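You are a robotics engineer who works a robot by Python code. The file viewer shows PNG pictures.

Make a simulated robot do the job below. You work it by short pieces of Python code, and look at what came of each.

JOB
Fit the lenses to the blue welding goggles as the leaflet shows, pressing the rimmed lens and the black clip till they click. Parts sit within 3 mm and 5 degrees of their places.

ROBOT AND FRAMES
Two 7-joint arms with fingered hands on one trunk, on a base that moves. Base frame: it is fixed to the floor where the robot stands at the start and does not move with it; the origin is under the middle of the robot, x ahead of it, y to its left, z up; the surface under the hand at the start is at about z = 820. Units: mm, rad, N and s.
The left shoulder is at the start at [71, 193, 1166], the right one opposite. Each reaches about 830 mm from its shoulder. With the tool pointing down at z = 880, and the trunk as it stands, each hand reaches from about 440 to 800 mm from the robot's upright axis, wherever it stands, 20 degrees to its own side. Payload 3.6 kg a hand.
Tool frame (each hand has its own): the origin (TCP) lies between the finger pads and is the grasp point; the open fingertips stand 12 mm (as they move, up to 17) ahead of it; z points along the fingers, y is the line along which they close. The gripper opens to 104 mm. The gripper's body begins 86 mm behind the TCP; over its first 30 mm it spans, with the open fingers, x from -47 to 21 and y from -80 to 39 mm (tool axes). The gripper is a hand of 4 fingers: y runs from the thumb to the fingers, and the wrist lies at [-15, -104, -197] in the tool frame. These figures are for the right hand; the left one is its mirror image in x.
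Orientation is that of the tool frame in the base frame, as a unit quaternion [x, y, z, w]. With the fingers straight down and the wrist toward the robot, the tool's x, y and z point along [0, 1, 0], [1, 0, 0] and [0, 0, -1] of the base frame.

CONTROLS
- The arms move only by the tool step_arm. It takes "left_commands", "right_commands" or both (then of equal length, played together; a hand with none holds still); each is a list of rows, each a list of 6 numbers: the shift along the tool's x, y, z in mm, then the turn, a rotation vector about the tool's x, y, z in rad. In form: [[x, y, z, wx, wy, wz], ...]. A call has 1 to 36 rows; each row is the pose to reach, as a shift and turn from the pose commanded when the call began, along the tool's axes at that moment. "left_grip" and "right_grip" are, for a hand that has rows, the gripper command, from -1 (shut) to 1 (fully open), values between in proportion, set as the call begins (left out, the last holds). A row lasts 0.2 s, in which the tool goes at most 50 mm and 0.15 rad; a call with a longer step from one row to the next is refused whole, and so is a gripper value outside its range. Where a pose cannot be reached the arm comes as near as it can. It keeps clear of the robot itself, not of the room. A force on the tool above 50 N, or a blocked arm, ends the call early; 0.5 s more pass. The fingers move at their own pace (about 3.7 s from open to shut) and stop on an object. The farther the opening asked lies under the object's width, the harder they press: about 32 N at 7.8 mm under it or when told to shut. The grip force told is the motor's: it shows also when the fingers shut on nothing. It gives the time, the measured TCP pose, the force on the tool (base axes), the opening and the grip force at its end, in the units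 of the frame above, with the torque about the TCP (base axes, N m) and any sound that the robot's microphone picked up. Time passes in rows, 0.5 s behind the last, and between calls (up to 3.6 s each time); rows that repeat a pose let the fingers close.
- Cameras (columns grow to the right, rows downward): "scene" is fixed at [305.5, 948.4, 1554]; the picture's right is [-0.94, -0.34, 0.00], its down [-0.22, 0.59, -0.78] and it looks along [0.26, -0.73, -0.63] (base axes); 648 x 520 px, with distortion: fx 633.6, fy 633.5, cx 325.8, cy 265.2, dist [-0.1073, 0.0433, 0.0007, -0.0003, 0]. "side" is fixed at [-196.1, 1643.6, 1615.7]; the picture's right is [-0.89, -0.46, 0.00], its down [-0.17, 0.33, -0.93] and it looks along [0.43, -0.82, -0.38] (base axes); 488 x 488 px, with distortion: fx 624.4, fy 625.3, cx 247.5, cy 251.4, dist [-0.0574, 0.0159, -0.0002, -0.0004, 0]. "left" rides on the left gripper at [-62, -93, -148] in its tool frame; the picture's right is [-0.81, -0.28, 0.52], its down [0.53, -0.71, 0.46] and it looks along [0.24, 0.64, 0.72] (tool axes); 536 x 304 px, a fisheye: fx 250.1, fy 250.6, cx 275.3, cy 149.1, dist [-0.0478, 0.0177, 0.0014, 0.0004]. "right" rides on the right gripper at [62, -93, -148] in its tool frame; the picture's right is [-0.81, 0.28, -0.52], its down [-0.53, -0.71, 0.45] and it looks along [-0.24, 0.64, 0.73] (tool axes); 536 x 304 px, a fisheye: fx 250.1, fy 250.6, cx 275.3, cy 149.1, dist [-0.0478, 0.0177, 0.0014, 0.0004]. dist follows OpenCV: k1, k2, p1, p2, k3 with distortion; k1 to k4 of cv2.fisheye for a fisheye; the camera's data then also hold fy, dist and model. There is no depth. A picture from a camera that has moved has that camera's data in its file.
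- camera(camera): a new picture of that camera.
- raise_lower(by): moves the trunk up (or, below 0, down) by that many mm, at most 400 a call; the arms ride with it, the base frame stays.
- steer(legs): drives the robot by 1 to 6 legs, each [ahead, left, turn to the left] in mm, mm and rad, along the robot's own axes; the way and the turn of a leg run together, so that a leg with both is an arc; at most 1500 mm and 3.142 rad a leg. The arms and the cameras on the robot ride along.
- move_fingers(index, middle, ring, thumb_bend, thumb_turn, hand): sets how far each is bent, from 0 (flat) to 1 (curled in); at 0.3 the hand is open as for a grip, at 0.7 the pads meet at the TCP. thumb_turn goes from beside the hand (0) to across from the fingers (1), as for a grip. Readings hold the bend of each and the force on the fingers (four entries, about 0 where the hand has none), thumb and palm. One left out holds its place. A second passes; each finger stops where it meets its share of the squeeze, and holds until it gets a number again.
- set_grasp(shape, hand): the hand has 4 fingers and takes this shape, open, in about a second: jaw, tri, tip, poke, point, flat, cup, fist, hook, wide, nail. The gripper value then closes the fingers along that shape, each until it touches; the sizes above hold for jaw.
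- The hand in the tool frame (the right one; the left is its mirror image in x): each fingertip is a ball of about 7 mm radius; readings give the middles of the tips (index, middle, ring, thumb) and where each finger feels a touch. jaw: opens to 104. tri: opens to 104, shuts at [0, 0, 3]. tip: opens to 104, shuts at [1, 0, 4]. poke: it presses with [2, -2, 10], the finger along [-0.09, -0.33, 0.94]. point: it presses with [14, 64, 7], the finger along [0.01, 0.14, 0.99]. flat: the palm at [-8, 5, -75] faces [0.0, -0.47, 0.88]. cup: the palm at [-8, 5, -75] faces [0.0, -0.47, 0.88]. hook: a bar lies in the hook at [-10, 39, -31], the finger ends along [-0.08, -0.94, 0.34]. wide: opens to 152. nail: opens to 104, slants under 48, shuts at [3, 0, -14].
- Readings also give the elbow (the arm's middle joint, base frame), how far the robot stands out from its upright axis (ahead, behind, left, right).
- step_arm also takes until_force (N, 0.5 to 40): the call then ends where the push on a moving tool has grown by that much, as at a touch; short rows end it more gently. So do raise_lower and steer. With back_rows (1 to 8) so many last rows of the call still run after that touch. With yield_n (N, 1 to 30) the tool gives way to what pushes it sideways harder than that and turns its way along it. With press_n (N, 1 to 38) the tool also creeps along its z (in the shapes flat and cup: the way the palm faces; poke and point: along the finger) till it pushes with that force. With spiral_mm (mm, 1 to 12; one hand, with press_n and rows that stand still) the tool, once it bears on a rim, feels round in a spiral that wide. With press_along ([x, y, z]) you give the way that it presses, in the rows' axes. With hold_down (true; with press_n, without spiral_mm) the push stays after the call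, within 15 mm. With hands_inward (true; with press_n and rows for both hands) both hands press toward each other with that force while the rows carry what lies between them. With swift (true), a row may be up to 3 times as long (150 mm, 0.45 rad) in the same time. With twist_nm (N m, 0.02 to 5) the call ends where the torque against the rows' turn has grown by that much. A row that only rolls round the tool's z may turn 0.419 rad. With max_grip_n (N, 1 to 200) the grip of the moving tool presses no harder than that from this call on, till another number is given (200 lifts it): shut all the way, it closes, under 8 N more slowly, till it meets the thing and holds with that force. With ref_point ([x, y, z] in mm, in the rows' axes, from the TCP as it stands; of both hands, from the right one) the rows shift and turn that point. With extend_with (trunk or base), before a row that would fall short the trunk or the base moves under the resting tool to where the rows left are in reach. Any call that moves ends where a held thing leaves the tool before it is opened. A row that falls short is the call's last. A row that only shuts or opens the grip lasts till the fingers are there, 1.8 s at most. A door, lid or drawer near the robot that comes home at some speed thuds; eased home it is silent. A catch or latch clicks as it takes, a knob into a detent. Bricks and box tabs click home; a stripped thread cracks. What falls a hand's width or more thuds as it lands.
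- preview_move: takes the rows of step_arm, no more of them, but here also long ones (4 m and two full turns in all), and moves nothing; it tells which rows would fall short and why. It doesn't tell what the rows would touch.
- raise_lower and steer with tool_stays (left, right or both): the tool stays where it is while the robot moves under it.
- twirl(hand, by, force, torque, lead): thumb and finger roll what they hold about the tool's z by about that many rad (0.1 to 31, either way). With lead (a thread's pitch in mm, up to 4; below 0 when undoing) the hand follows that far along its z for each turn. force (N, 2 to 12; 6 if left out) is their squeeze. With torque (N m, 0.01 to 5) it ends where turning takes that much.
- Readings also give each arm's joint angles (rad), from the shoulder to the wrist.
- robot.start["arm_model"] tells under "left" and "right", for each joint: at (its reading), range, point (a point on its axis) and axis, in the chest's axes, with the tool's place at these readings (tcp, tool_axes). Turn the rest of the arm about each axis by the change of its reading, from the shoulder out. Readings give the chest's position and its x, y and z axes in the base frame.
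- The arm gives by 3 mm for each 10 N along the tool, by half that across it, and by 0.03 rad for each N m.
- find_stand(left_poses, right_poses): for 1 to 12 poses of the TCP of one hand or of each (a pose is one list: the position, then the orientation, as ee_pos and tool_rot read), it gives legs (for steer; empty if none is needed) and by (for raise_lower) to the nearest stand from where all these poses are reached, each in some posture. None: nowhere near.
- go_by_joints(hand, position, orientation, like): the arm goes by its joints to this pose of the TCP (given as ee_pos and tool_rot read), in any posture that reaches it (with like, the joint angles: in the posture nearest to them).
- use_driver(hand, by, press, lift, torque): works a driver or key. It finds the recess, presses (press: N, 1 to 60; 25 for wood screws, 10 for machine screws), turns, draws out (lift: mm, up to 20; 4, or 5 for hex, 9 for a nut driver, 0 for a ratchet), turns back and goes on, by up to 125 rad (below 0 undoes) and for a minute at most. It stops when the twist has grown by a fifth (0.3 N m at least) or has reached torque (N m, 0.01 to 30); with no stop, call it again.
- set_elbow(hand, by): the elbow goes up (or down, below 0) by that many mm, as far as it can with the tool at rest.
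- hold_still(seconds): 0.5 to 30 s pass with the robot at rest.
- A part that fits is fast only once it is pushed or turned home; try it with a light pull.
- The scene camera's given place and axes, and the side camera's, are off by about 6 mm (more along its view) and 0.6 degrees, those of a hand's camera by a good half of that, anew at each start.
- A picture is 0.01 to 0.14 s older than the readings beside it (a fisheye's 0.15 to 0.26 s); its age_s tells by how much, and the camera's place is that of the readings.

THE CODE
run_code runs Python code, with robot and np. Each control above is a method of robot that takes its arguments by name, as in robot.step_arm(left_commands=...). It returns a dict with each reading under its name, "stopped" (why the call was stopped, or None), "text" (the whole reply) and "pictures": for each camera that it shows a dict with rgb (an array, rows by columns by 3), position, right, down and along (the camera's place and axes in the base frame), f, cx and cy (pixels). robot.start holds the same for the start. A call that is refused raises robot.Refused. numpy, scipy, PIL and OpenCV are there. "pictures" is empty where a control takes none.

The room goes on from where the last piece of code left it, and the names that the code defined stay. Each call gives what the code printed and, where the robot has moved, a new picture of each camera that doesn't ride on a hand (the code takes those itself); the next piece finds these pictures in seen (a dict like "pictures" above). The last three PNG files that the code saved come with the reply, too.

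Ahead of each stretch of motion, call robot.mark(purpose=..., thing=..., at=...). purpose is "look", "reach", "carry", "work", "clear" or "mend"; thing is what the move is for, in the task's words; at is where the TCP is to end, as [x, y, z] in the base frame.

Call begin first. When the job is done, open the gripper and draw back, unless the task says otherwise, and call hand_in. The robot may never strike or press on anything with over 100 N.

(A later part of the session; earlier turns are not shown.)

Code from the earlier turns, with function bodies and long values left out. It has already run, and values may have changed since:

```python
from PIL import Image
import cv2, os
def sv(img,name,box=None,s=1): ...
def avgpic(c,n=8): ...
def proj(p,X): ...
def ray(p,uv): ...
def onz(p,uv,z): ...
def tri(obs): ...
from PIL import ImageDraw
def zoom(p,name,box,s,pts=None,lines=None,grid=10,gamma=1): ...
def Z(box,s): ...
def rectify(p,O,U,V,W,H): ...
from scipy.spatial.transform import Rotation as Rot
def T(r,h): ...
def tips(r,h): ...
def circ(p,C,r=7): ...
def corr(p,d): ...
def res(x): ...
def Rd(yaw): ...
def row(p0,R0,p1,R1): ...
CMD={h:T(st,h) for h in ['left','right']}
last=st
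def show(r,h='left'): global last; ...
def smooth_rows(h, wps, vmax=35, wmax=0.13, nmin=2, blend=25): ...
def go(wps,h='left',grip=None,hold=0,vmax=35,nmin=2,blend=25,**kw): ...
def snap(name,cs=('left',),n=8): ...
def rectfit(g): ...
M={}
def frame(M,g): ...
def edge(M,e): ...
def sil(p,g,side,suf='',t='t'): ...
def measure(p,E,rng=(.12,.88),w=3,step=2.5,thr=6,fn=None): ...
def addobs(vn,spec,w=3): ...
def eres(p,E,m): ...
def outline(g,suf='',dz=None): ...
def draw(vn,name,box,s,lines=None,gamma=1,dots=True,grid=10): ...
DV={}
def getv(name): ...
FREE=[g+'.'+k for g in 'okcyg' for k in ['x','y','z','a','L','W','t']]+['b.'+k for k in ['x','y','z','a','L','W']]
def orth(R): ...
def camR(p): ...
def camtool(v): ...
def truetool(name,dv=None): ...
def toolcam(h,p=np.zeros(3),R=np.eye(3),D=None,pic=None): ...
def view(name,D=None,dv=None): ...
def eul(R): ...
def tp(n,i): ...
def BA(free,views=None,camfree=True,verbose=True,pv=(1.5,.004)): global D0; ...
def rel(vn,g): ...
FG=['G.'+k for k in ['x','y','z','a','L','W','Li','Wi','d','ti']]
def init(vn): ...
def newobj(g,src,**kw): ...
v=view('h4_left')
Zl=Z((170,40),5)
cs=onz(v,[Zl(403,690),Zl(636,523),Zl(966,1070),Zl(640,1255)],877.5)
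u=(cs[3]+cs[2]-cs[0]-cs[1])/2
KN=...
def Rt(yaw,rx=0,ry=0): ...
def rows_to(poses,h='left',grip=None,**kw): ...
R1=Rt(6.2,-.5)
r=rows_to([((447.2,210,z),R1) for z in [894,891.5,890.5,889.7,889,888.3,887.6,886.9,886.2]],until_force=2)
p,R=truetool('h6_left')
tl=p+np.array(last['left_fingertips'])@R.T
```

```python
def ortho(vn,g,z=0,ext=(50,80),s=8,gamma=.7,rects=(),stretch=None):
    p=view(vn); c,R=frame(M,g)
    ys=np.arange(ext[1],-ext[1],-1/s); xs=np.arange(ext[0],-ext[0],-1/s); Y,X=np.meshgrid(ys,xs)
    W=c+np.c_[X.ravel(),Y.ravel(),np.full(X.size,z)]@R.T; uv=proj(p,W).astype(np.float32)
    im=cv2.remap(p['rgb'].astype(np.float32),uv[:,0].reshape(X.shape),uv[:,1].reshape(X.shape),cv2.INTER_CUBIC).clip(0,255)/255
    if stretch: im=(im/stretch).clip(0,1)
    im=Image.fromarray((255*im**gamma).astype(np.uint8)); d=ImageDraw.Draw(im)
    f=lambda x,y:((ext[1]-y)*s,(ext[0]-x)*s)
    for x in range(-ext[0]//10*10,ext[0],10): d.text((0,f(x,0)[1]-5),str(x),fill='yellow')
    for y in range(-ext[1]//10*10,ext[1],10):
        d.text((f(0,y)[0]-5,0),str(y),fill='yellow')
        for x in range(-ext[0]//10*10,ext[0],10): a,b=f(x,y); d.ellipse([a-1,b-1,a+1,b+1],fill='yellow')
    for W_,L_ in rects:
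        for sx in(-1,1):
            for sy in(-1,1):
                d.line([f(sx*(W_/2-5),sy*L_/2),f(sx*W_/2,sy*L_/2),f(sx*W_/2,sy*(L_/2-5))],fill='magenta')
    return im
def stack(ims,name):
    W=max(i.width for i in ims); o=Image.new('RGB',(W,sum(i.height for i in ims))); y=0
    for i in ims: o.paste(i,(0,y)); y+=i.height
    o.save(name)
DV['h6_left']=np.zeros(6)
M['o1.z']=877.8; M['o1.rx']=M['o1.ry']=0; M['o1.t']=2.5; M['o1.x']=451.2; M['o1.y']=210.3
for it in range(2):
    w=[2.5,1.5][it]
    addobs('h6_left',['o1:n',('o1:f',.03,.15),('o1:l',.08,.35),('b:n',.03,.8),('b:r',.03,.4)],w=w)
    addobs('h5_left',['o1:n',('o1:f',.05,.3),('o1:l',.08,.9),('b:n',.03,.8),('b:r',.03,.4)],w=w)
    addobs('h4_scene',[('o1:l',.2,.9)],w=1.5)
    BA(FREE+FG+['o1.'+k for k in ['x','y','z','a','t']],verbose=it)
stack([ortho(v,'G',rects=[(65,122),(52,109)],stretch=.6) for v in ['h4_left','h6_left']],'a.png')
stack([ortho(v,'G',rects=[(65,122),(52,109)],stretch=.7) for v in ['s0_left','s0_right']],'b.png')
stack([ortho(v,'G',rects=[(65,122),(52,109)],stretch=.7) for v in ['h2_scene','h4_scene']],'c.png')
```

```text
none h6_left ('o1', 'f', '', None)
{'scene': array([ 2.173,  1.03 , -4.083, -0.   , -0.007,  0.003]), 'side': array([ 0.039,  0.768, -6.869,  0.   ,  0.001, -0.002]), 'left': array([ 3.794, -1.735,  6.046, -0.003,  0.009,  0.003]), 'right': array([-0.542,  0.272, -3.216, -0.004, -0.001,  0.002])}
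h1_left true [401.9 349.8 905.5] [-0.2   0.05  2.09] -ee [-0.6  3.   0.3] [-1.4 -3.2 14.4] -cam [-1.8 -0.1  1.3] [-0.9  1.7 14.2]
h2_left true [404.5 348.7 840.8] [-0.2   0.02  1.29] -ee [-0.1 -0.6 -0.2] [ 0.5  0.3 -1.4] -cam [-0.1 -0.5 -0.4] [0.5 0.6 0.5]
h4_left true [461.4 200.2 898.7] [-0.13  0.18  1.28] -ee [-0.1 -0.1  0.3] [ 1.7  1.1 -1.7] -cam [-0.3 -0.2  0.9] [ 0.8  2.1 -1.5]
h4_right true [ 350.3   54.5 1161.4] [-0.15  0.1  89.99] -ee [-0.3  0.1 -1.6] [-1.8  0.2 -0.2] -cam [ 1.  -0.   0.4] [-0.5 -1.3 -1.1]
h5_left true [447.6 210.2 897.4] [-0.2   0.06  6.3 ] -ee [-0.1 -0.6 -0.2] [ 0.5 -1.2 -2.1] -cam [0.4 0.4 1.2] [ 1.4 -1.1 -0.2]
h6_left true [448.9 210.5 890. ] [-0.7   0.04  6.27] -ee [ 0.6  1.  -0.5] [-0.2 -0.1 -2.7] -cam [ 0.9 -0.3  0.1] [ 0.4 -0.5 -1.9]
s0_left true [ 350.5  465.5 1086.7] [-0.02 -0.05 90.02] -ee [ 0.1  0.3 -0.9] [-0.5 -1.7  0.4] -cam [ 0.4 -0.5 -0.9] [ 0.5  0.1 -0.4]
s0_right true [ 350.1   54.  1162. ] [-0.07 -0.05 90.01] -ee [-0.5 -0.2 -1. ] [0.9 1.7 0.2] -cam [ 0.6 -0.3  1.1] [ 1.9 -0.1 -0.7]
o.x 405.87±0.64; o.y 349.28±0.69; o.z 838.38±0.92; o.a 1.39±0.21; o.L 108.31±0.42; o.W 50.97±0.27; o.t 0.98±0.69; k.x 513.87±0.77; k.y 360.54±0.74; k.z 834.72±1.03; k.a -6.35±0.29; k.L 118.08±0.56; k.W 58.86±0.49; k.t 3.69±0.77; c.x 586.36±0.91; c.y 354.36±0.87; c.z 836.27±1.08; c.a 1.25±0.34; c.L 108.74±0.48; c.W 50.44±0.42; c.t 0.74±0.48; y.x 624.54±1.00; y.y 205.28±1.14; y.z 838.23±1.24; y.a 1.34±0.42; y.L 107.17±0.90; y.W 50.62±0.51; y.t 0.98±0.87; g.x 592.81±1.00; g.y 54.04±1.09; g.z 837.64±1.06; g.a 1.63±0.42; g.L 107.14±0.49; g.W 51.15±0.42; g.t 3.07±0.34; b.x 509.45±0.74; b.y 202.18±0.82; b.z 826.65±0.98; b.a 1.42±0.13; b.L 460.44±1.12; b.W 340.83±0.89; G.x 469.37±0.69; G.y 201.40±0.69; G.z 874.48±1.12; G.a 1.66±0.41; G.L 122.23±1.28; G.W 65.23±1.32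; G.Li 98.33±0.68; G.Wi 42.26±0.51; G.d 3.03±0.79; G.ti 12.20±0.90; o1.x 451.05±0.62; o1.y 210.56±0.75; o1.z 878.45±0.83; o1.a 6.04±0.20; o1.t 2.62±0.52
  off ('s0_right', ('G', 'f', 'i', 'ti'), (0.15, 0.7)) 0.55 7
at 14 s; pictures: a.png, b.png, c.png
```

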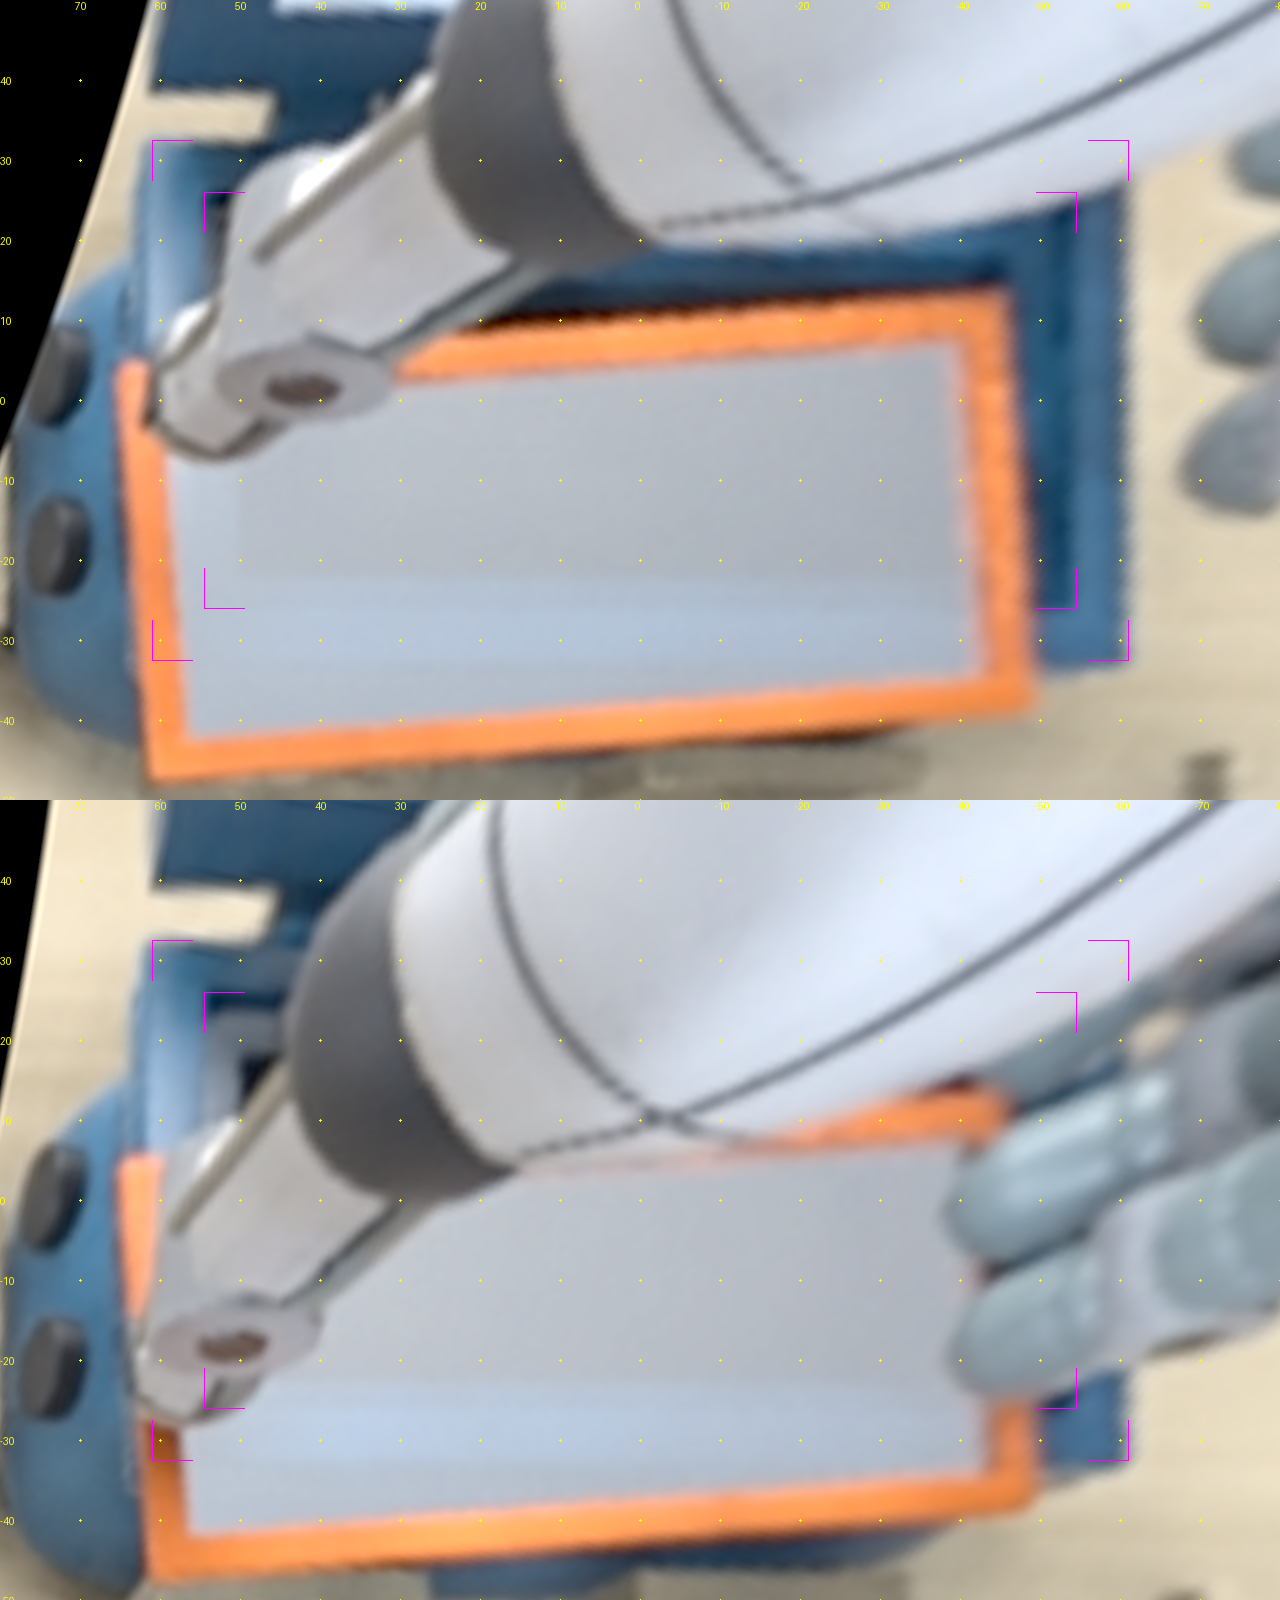

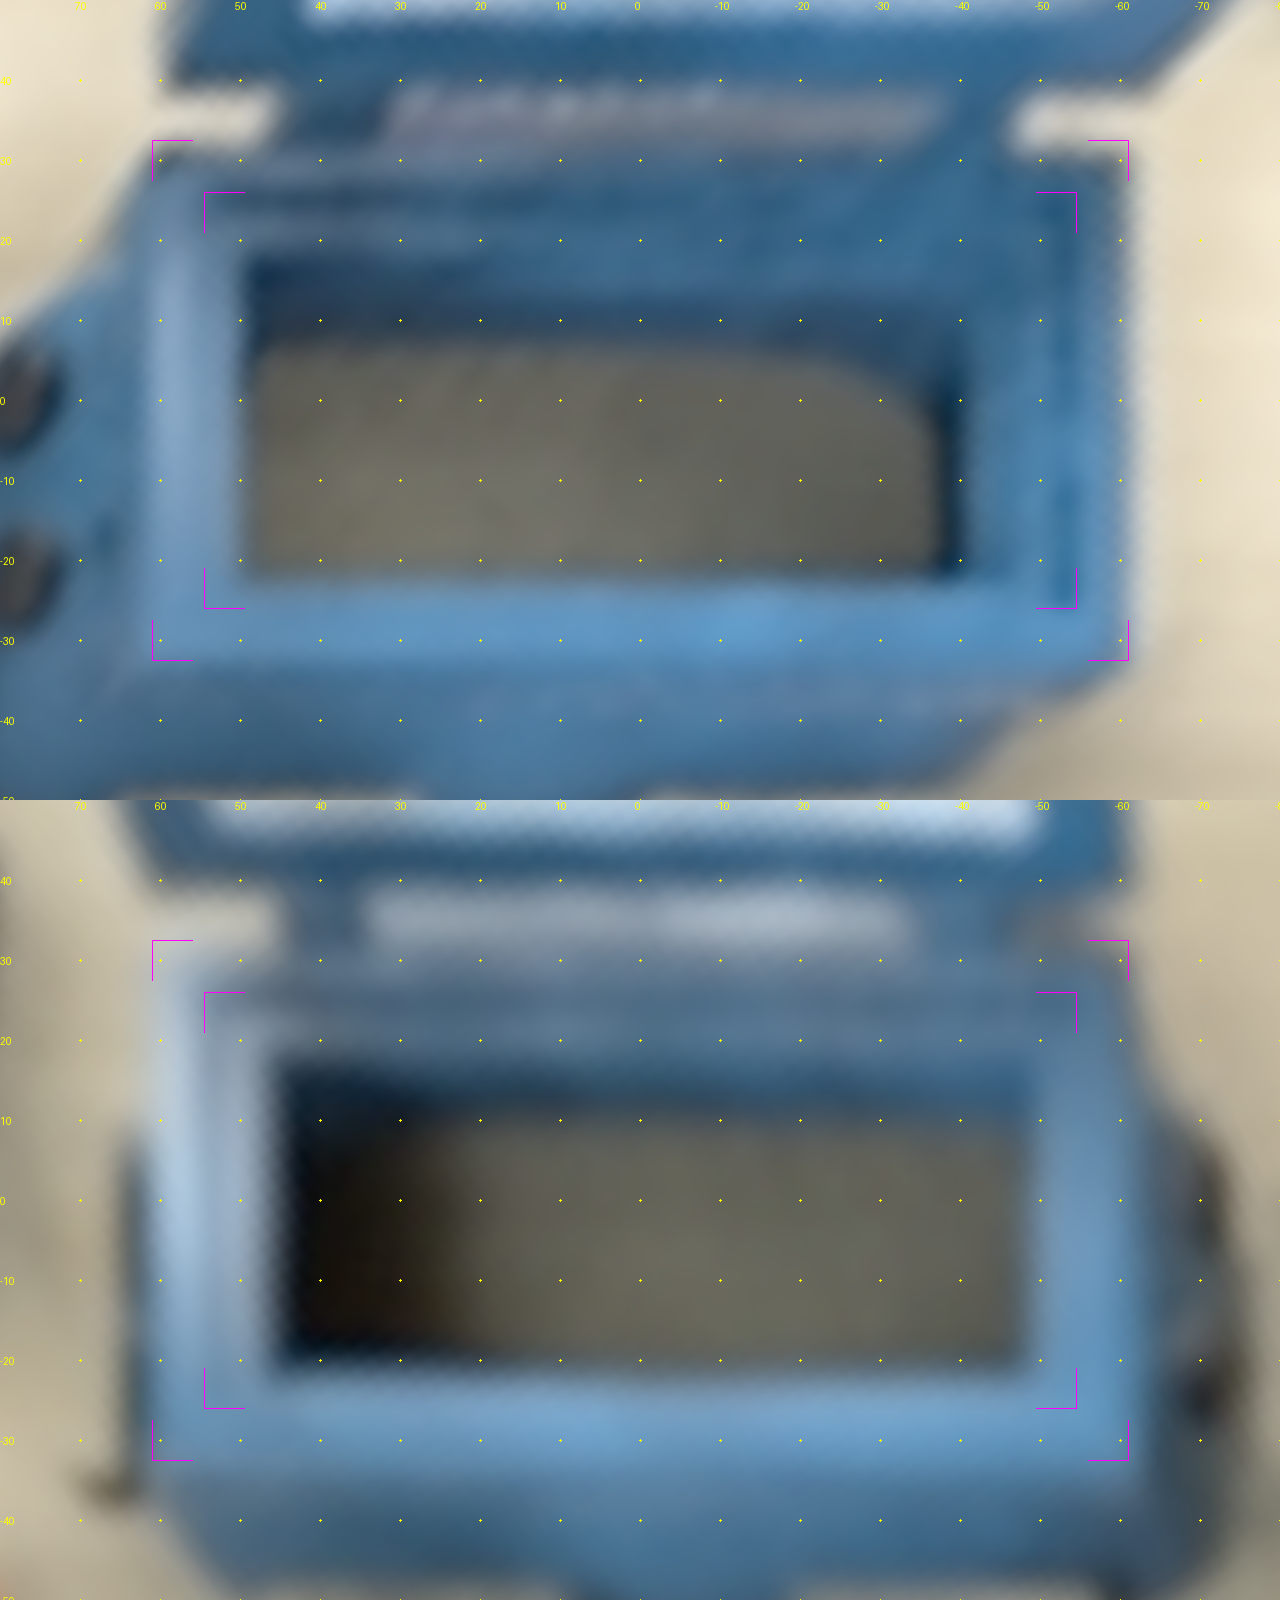

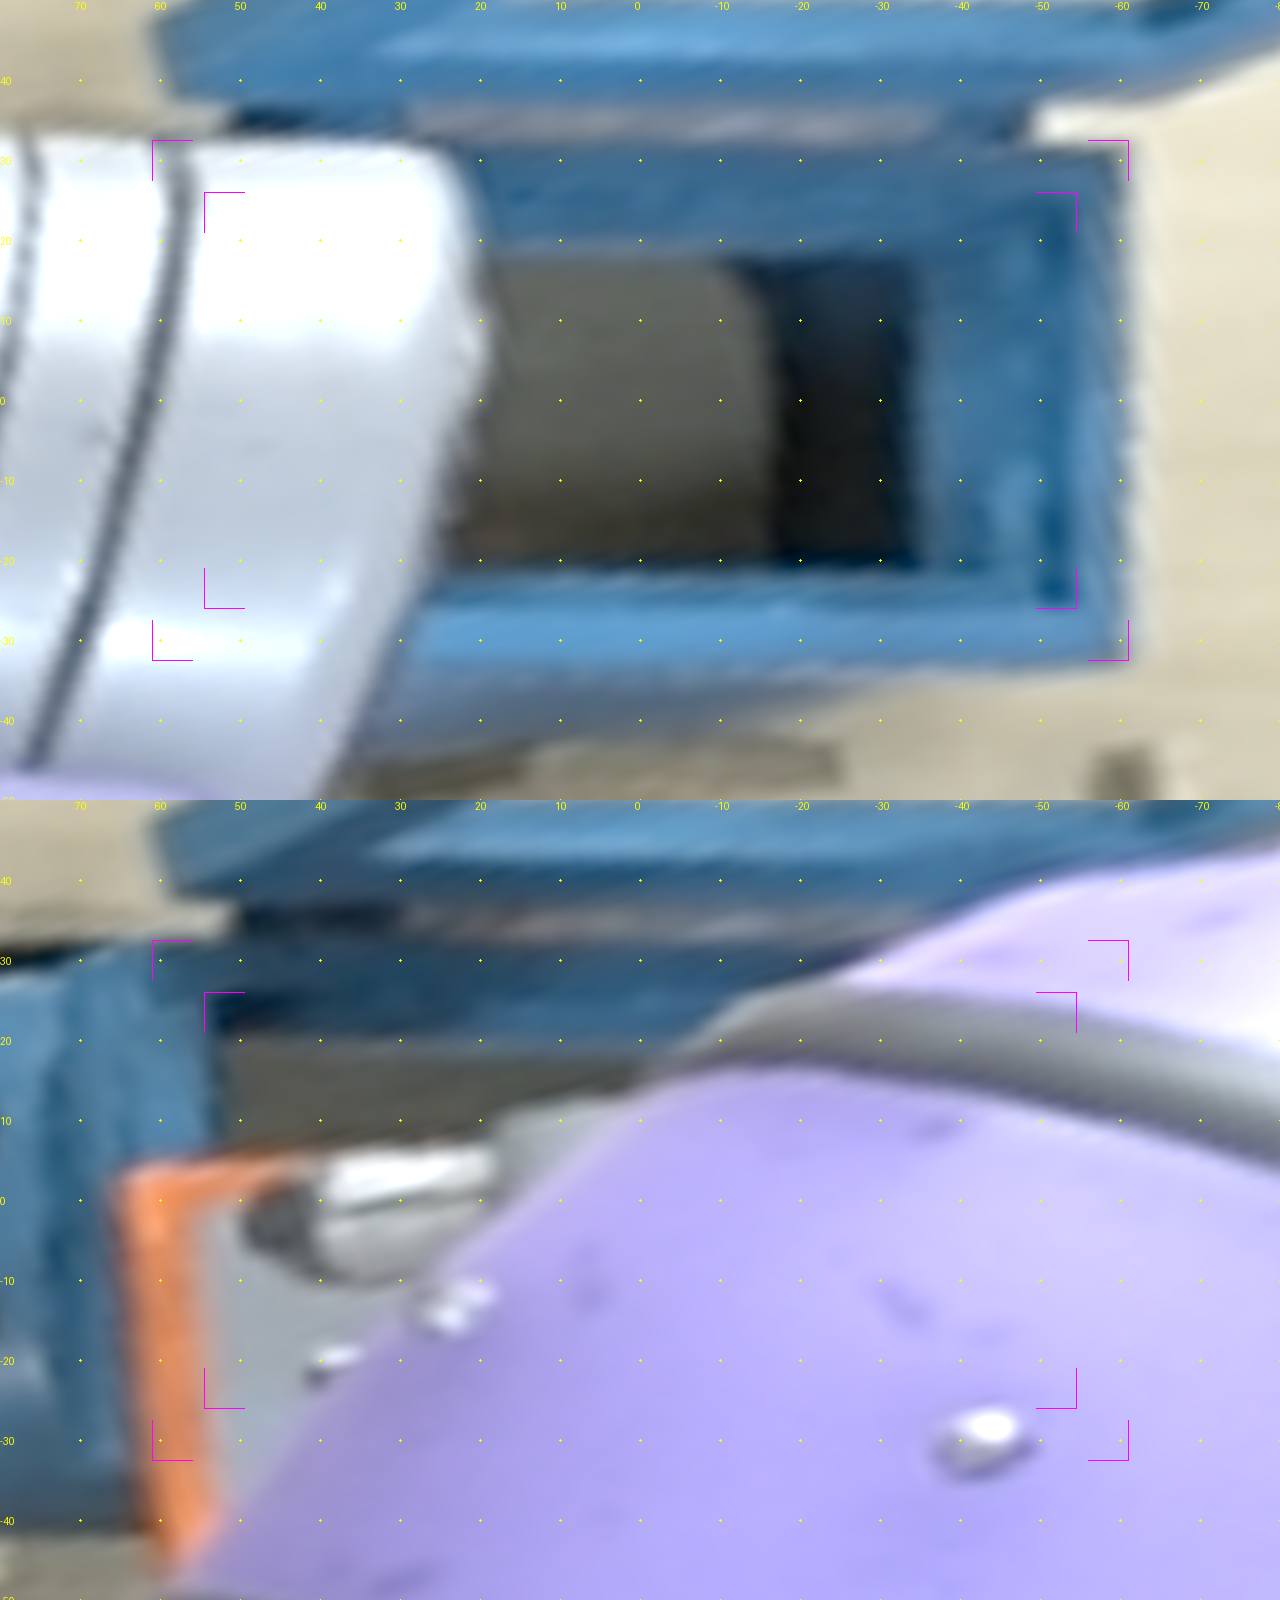

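```python
M['G.a']=1.45
robot.mark(purpose='mend',thing='rimmed lens',at=[465.3,201,887])
z=CMD['left'][0][2]
seq=[(0,0,0),(0,0,0),(.7,-1.2,-.8),(2,-3,-2),(4,-5,-3.4),(6.5,-6,-4.3),(9.5,-6.3,-4.6),(12.5,-6.5,-4.6),(15,-7,-4.6),(16.6,-7.8,-4.6),(17.6,-8.6,-4.6),(18.05,-9,-4.6),(18.05,-9,-4.6)]
r=rows_to([((447.2+a,210+b,z),Rt(6.2+c,-.5)) for a,b,c in seq],press_n=4)
snap('h7',('left','scene','side','right')); init('h7_left'); DV['h7_left']*=0; DV['h7_right']=DV['h4_right'].copy()
def locate(vn,spec,w0=3.5):
    for w in (w0,1.5):
        addobs(vn,spec,w=w); BA([],views=[vn],camfree=False,verbose=(w==1.5),pv=(1.,.003))
locate('h7_left',[('b:n',.03,.8),('b:r',.03,.42)])
stack([ortho(v,'G',rects=[(65,122),(52.5,109.5)],stretch=.7) for v in ['h7_left','h7_right']],'a.png')
draw('h7_side','b.png',(238,248,310,320),12,gamma=.7)
draw('h7_scene','c.png',(340,280,430,360),10,gamma=.7)
```

```text
t 16.9 stopped None pos [466.6 200.1 891.9] eul [-0.23  0.    1.95] F [-0.6, 0.8, 6.1] Tq [0.18, 0.06, 0.02] w 76.2 gf 2.7
  tips [[-6.1, 42.5, 5.1], [10.8, 45.6, 3.6], [27.7, 48.3, -0.4], [0.8, -41.4, 3.7]] ff [0.8, 0.1, 0.0, 0.0, 4.8, 0.0] bend [0.43, 0.41, 0.39, 0.41, 0.99]
   left_touch [[-9.1, 45.9, 12.8], None, None, [-4.1, -46.5, 12.2]]
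   left joints allow a turn about the tool's z of [2.443, -2.094]
camtool [466.839 201.035 890.365] [-0.35  0.1   1.85]
h7_left true [466.8 200.9 890.4] [-0.26  0.04  1.79] -ee [ 0.2  0.8 -1.5] [-0.6  0.7 -2.8] -cam [-0.1 -0.1  0.1] [ 1.6 -0.9 -1.1]
at 17 s; pictures: scene, side, a.png, b.png, c.png
```

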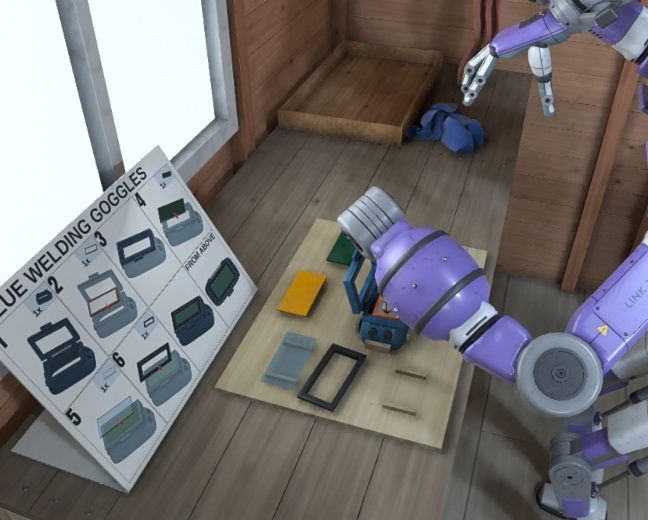

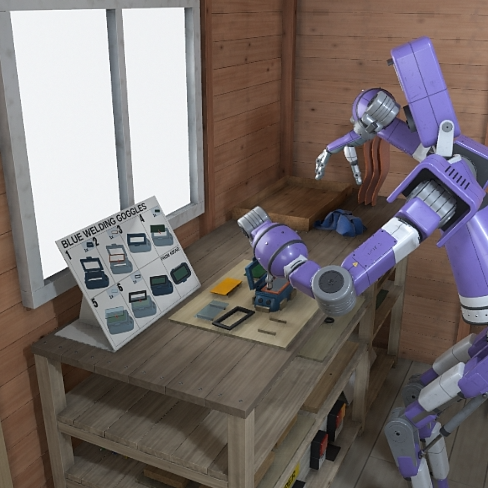

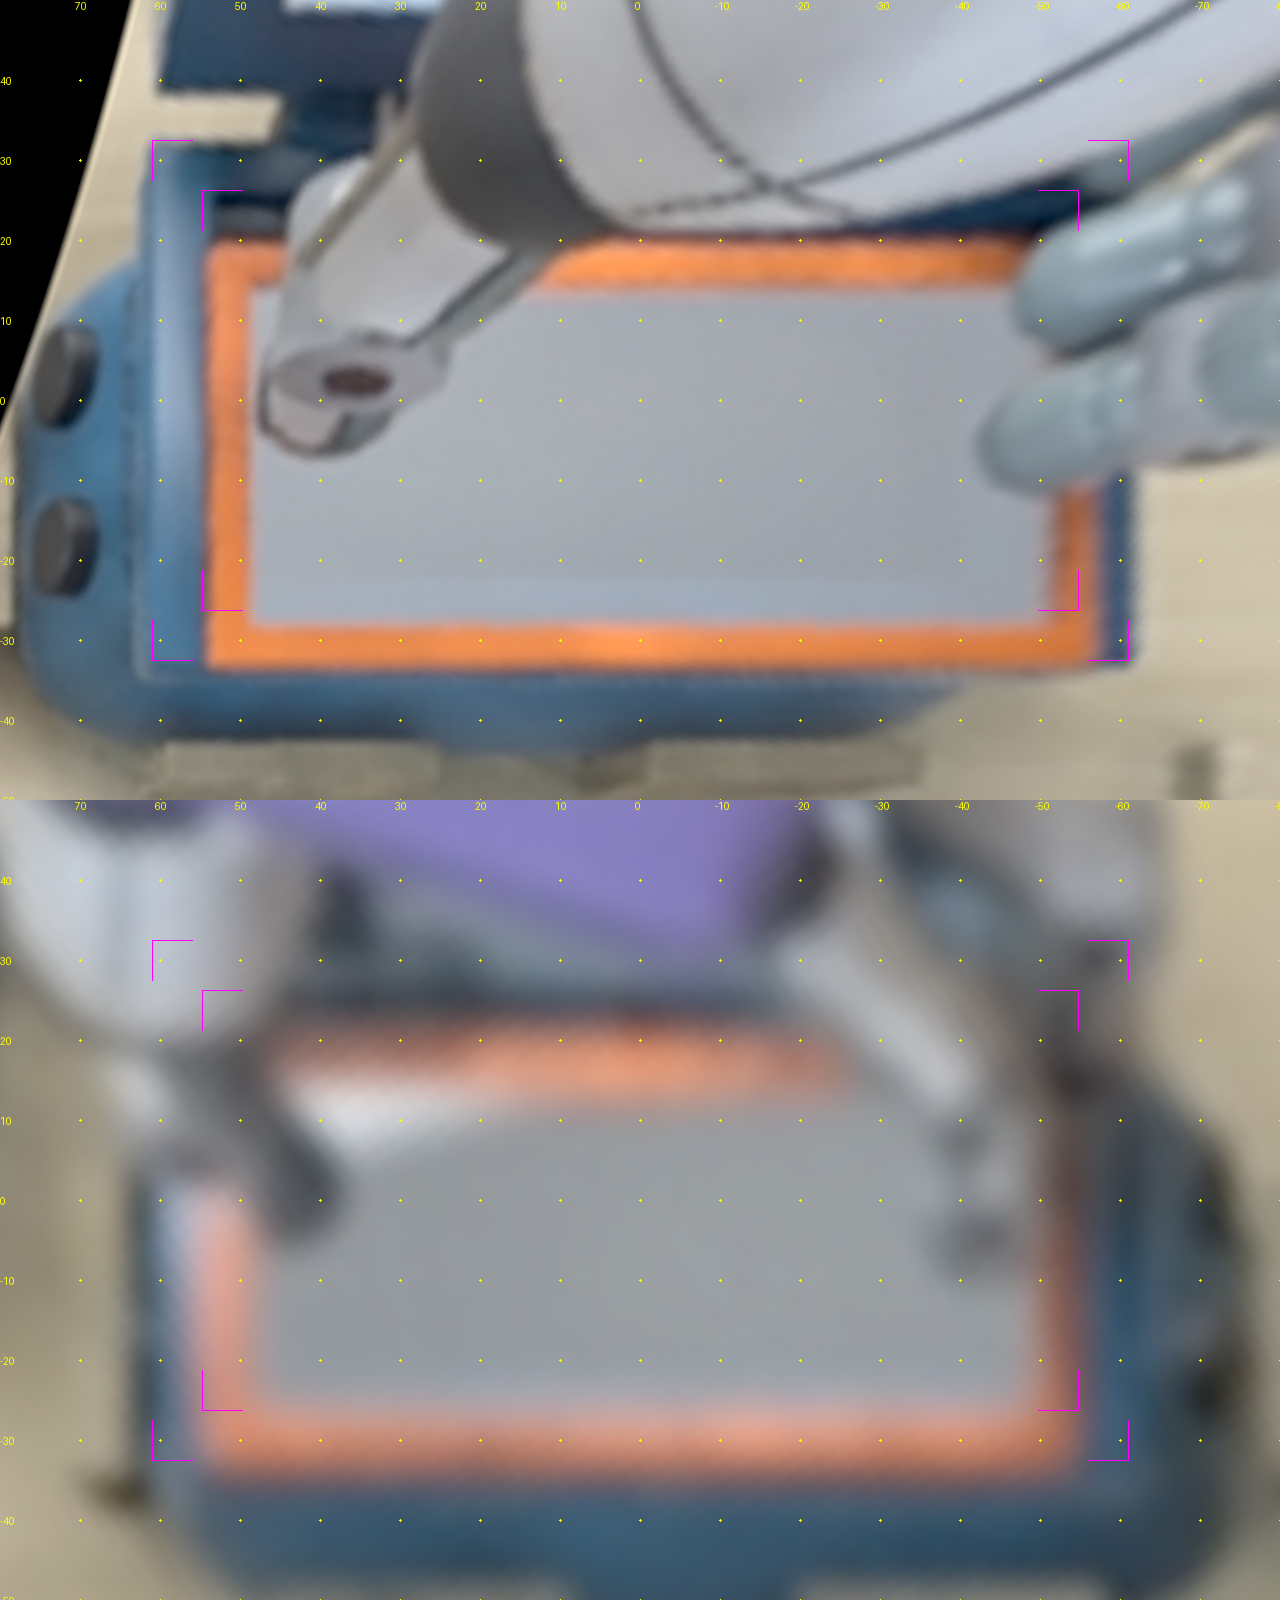

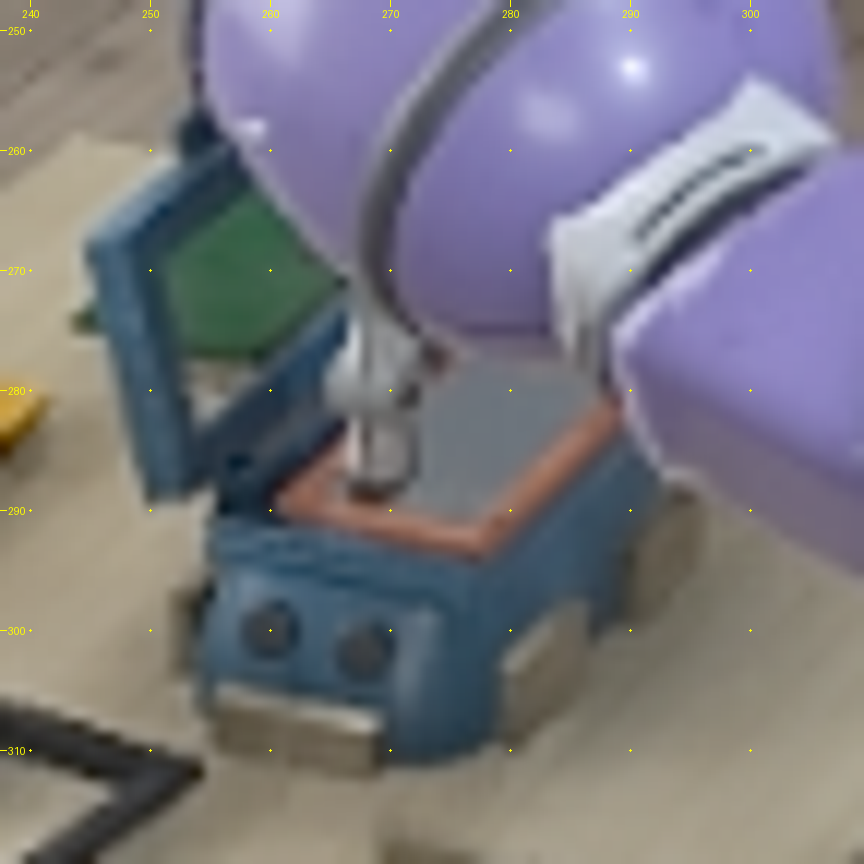

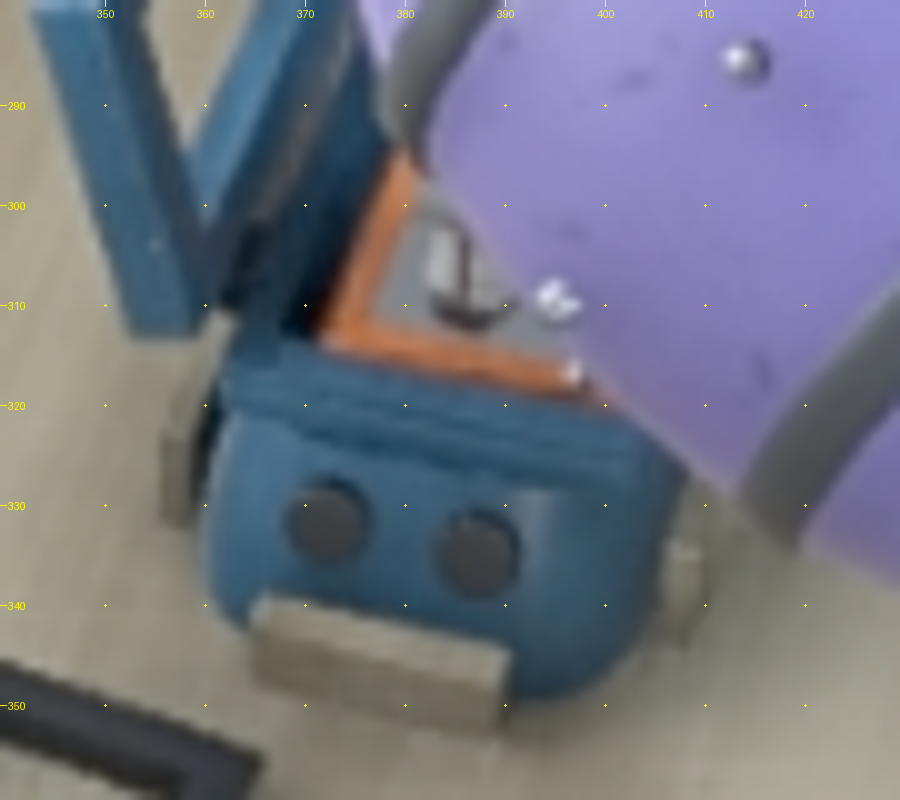

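```python
newobj('o2','o1',x=462,y=201.2,z=877.3,a=1.5,ry=2.)
def fitobj(g,specs,free=('x','y','z','a','rx','ry'),ws=(2.5,1.5)):
    for w in ws:
        for vn,s in specs.items(): addobs(vn,s,w=w)
        BA([g+'.'+k for k in free],views=list(specs),camfree=False,verbose=(w==ws[-1]),pv=(1.,.003))
    c,R=frame(M,'G'); print('rel G',((frame(M,g)[0]-c)@R).round(2),'yaw',round(M[g+'.a']-M['G.a'],2))
fitobj('o2',{'h7_left':['o2:nl',('o2:r',.08,.3),('o2:f',.15,.45),('G:r::',.05,.3),('G:f::',.89,.98)],'h7_scene':[('o2:l',.35,.9),('o2:f',.65,.95)],'h7_right':['o2:n',('o2:f',.35,.8),('b:nr',.05,.95),('b:f',.05,.65),'g:nflr']})
```

```text
h7_left true [466.9 201.8 890.6] [-0.32  0.08  1.8 ] -ee [ 0.3  1.7 -1.3] [-1.6  1.4 -2.6] -cam [0.1 0.7 0.2] [ 0.6 -0.3 -0.9]
h7_right true [ 349.9   54.3 1161.7] [-0.12  0.02 89.98] -ee [-0.4  0.1 -1.4] [-0.3  0.8 -0.4] -cam [0.9 0.1 0.7] [ 0.6 -0.6 -1.2]
o2.x 461.52±0.22; o2.y 201.98±0.42; o2.z 878.36±0.47; o2.a 1.61±0.24; o2.rx 0.32±0.33; o2.ry -0.59±0.60
rel G [-7.83  0.78  3.88] yaw 0.16
at 17 s; pictures: none, as the robot has not moved
```

```python
CMD['left']=(np.array([466.6,201.2,889.5]),Rt(1.7,-.4))
robot.mark(purpose='mend',thing='rimmed lens',at=[465.8,200.8,888])
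R1=Rt(1.7,-.4)
r=rows_to([((466.6,201.2,894),R1),((463,201.3,895.5),R1),((457.5,201.5,895),R1),((455.8,201.6,892.8),R1),((455.8,201.6,891.3),R1)])
z=891.3
seq=[(0,0),(0,0),(0,0),(1,-.1),(3,-.3),(5.5,-.5),(7.5,-.7),(9,-.8),(10,-.8),(10,-.8)]
r=rows_to([((455.8+a,201.6+b,z),Rt(1.7-a*.015,-.4)) for a,b in seq],press_n=4)
def look(n,others=('scene','right')):
    snap(n,('left',)+others); init(n+'_left'); v=getv(n+'_left'); p,R=T(v['r'],'left'); DV[n+'_left']=np.r_[(camtool(v)[0]-p)/2,0,0,0]
    if 'right' in others: DV[n+'_right']=DV['h4_right'].copy()
look('h8')
locate('h8_left',[('b:n',.03,.8),('b:r',.03,.42)])
stack([ortho(v,'G',rects=[(65,122),(52.5,109.5)],stretch=.7) for v in ['h8_left','h8_right']],'a.png')
```

```text
t 17.8 stopped stopped in row 3 (left hand): the held thing left the tool; the commanded pose is now the measured one pos [460.2 201.2 895.4] eul [-0.57  0.12  1.83] F [-0.2, -1.1, -0.7] Tq [0.01, -0.02, -0.01] w 79.8 gf 0.1
  tips [[-6.2, 47.1, 3.7], [10.9, 48.3, 3.8], [27.7, 48.3, -0.4], [-0.1, -47.2, 2.6]] ff [0.0, 0.0, 0.1, 0.1, 0.1, 0.1] bend [0.39, 0.39, 0.39, 0.4, 0.99]
   left joints allow a turn about the tool's z of [2.443, -2.094]
   stopped in row 3 (left hand) the held thing left the tool; the commanded pose is now the measured one
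t 20.3 stopped None pos [468.1 199.4 891.5] eul [-0.68  0.24  1.83] F [-1.2, 0.5, 4.1] Tq [0.05, 0.01, 0.01] w 78.4 gf 0.0
  tips [[-6.2, 47.1, 3.7], [11.3, 47.5, 3.8], [27.7, 48.3, -0.4], [-0.6, -48.0, 1.8]] ff [0.1, 1.8, 0.0, 0.0, 2.0, 0.1] bend [0.39, 0.39, 0.39, 0.41, 0.99]
   left_touch [None, [6.9, 48.0, 11.5], None, [-4.1, -54.1, 10.1]]
   left joints allow a turn about the tool's z of [2.443, -2.094]
camtool [468.438 200.183 888.217] [-0.7   0.12  1.8 ]
h8_left true [468.8 199.8 889.3] [-0.72  0.15  1.76] -ee [ 0.7  0.4 -2.2] [-0.5 -1.6 -1.3] -cam [ 0.3 -0.4  1.1] [-0.3  0.5 -0.8]
at 20 s; pictures: scene, side, a.png
```

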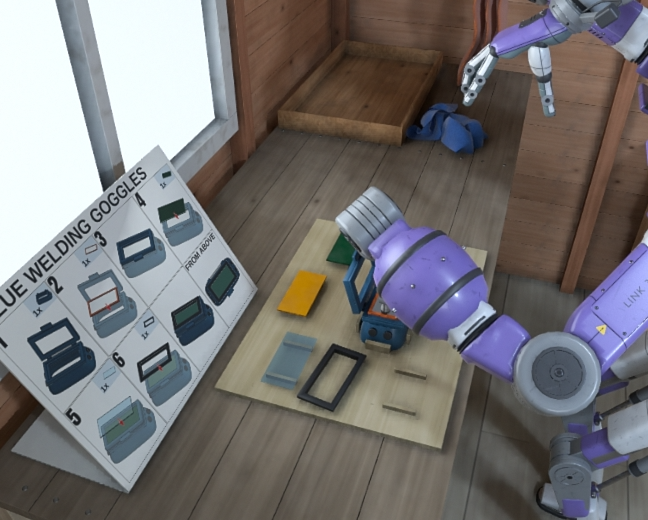

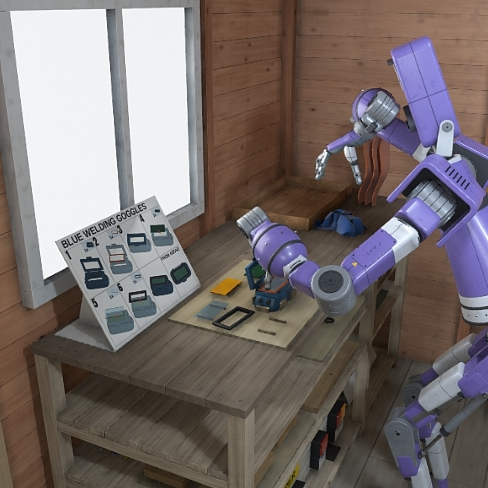

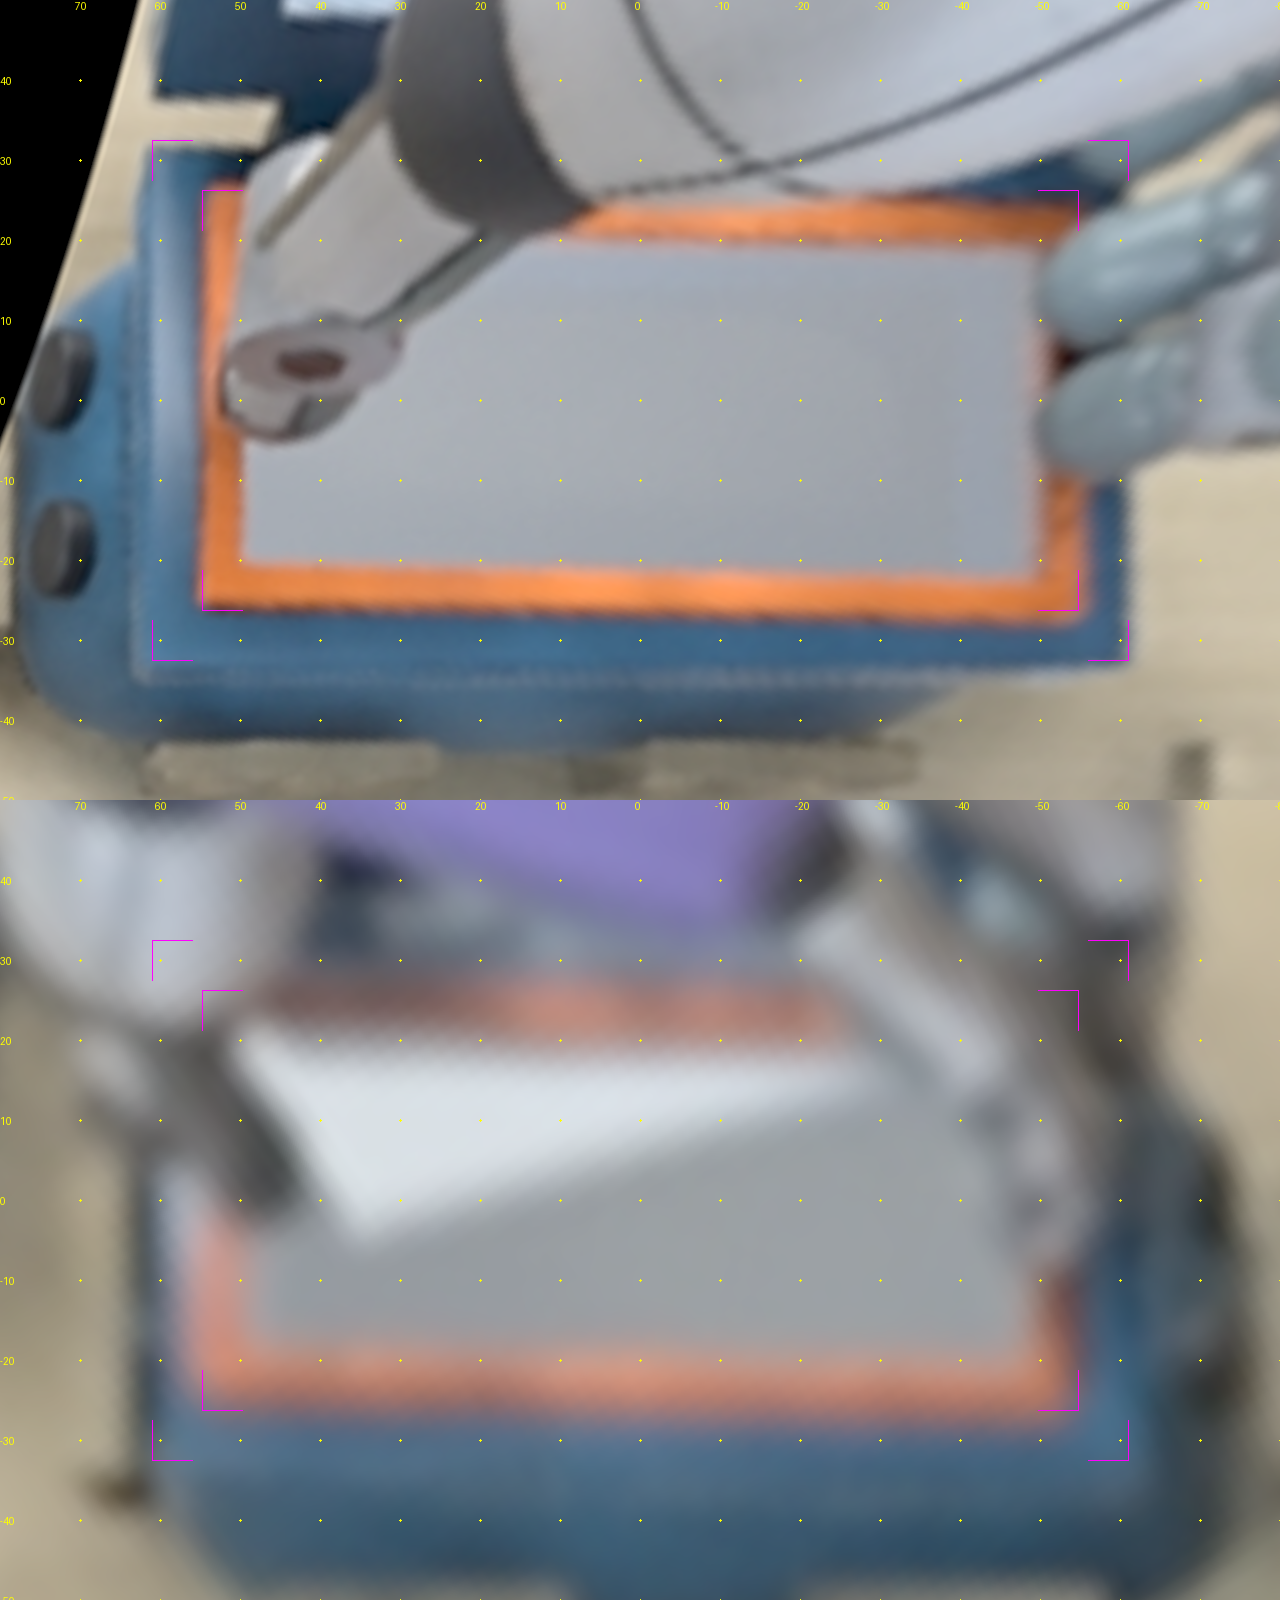

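```python
newobj('o3','o1',x=468.8,y=201.8,z=877.3,a=.4,ry=0.)
fitobj('o3',{'h8_left':['o3:nl',('o3:r',.06,.27),('o3:f',.1,.28),('G:r::',.05,.3),('G:f::',.91,.98)],'h8_scene':[('o3:l',.2,.9),('o3:f',.6,.95)],'h8_right':['o3:n',('b:nr',.05,.95),('b:f',.05,.65),'g:nflr']})
stack([ortho(v,'G',rects=[(65,122),(52.5,109.5)],stretch=.7) for v in ['h7_scene','h8_scene']],'a.png')
draw('h8_left','b.png',(225,120,345,295),8,gamma=.7,dots=False)
```

```text
h8_left true [468.8 200.5 890. ] [-0.67  0.08  1.72] -ee [ 0.7  1.1 -1.5] [ 0.4 -2.8 -2. ] -cam [0.4 0.3 1.8] [ 0.6 -0.7 -1.5]
h8_right true [ 350.2   54.2 1162. ] [-0.08 -0.01 89.97] -ee [-0.1  0.1 -1.1] [ 0.2  1.4 -0.6] -cam [1.  0.1 0.9] [ 1.  -0.1 -1.4]
o3.x 468.57±0.23; o3.y 202.68±0.41; o3.z 878.35±0.46; o3.a 0.71±0.25; o3.rx 0.21±0.29; o3.ry -1.20±0.66
rel G [-0.77  1.31  3.87] yaw -0.74
at 20 s; pictures: a.png, b.png
```

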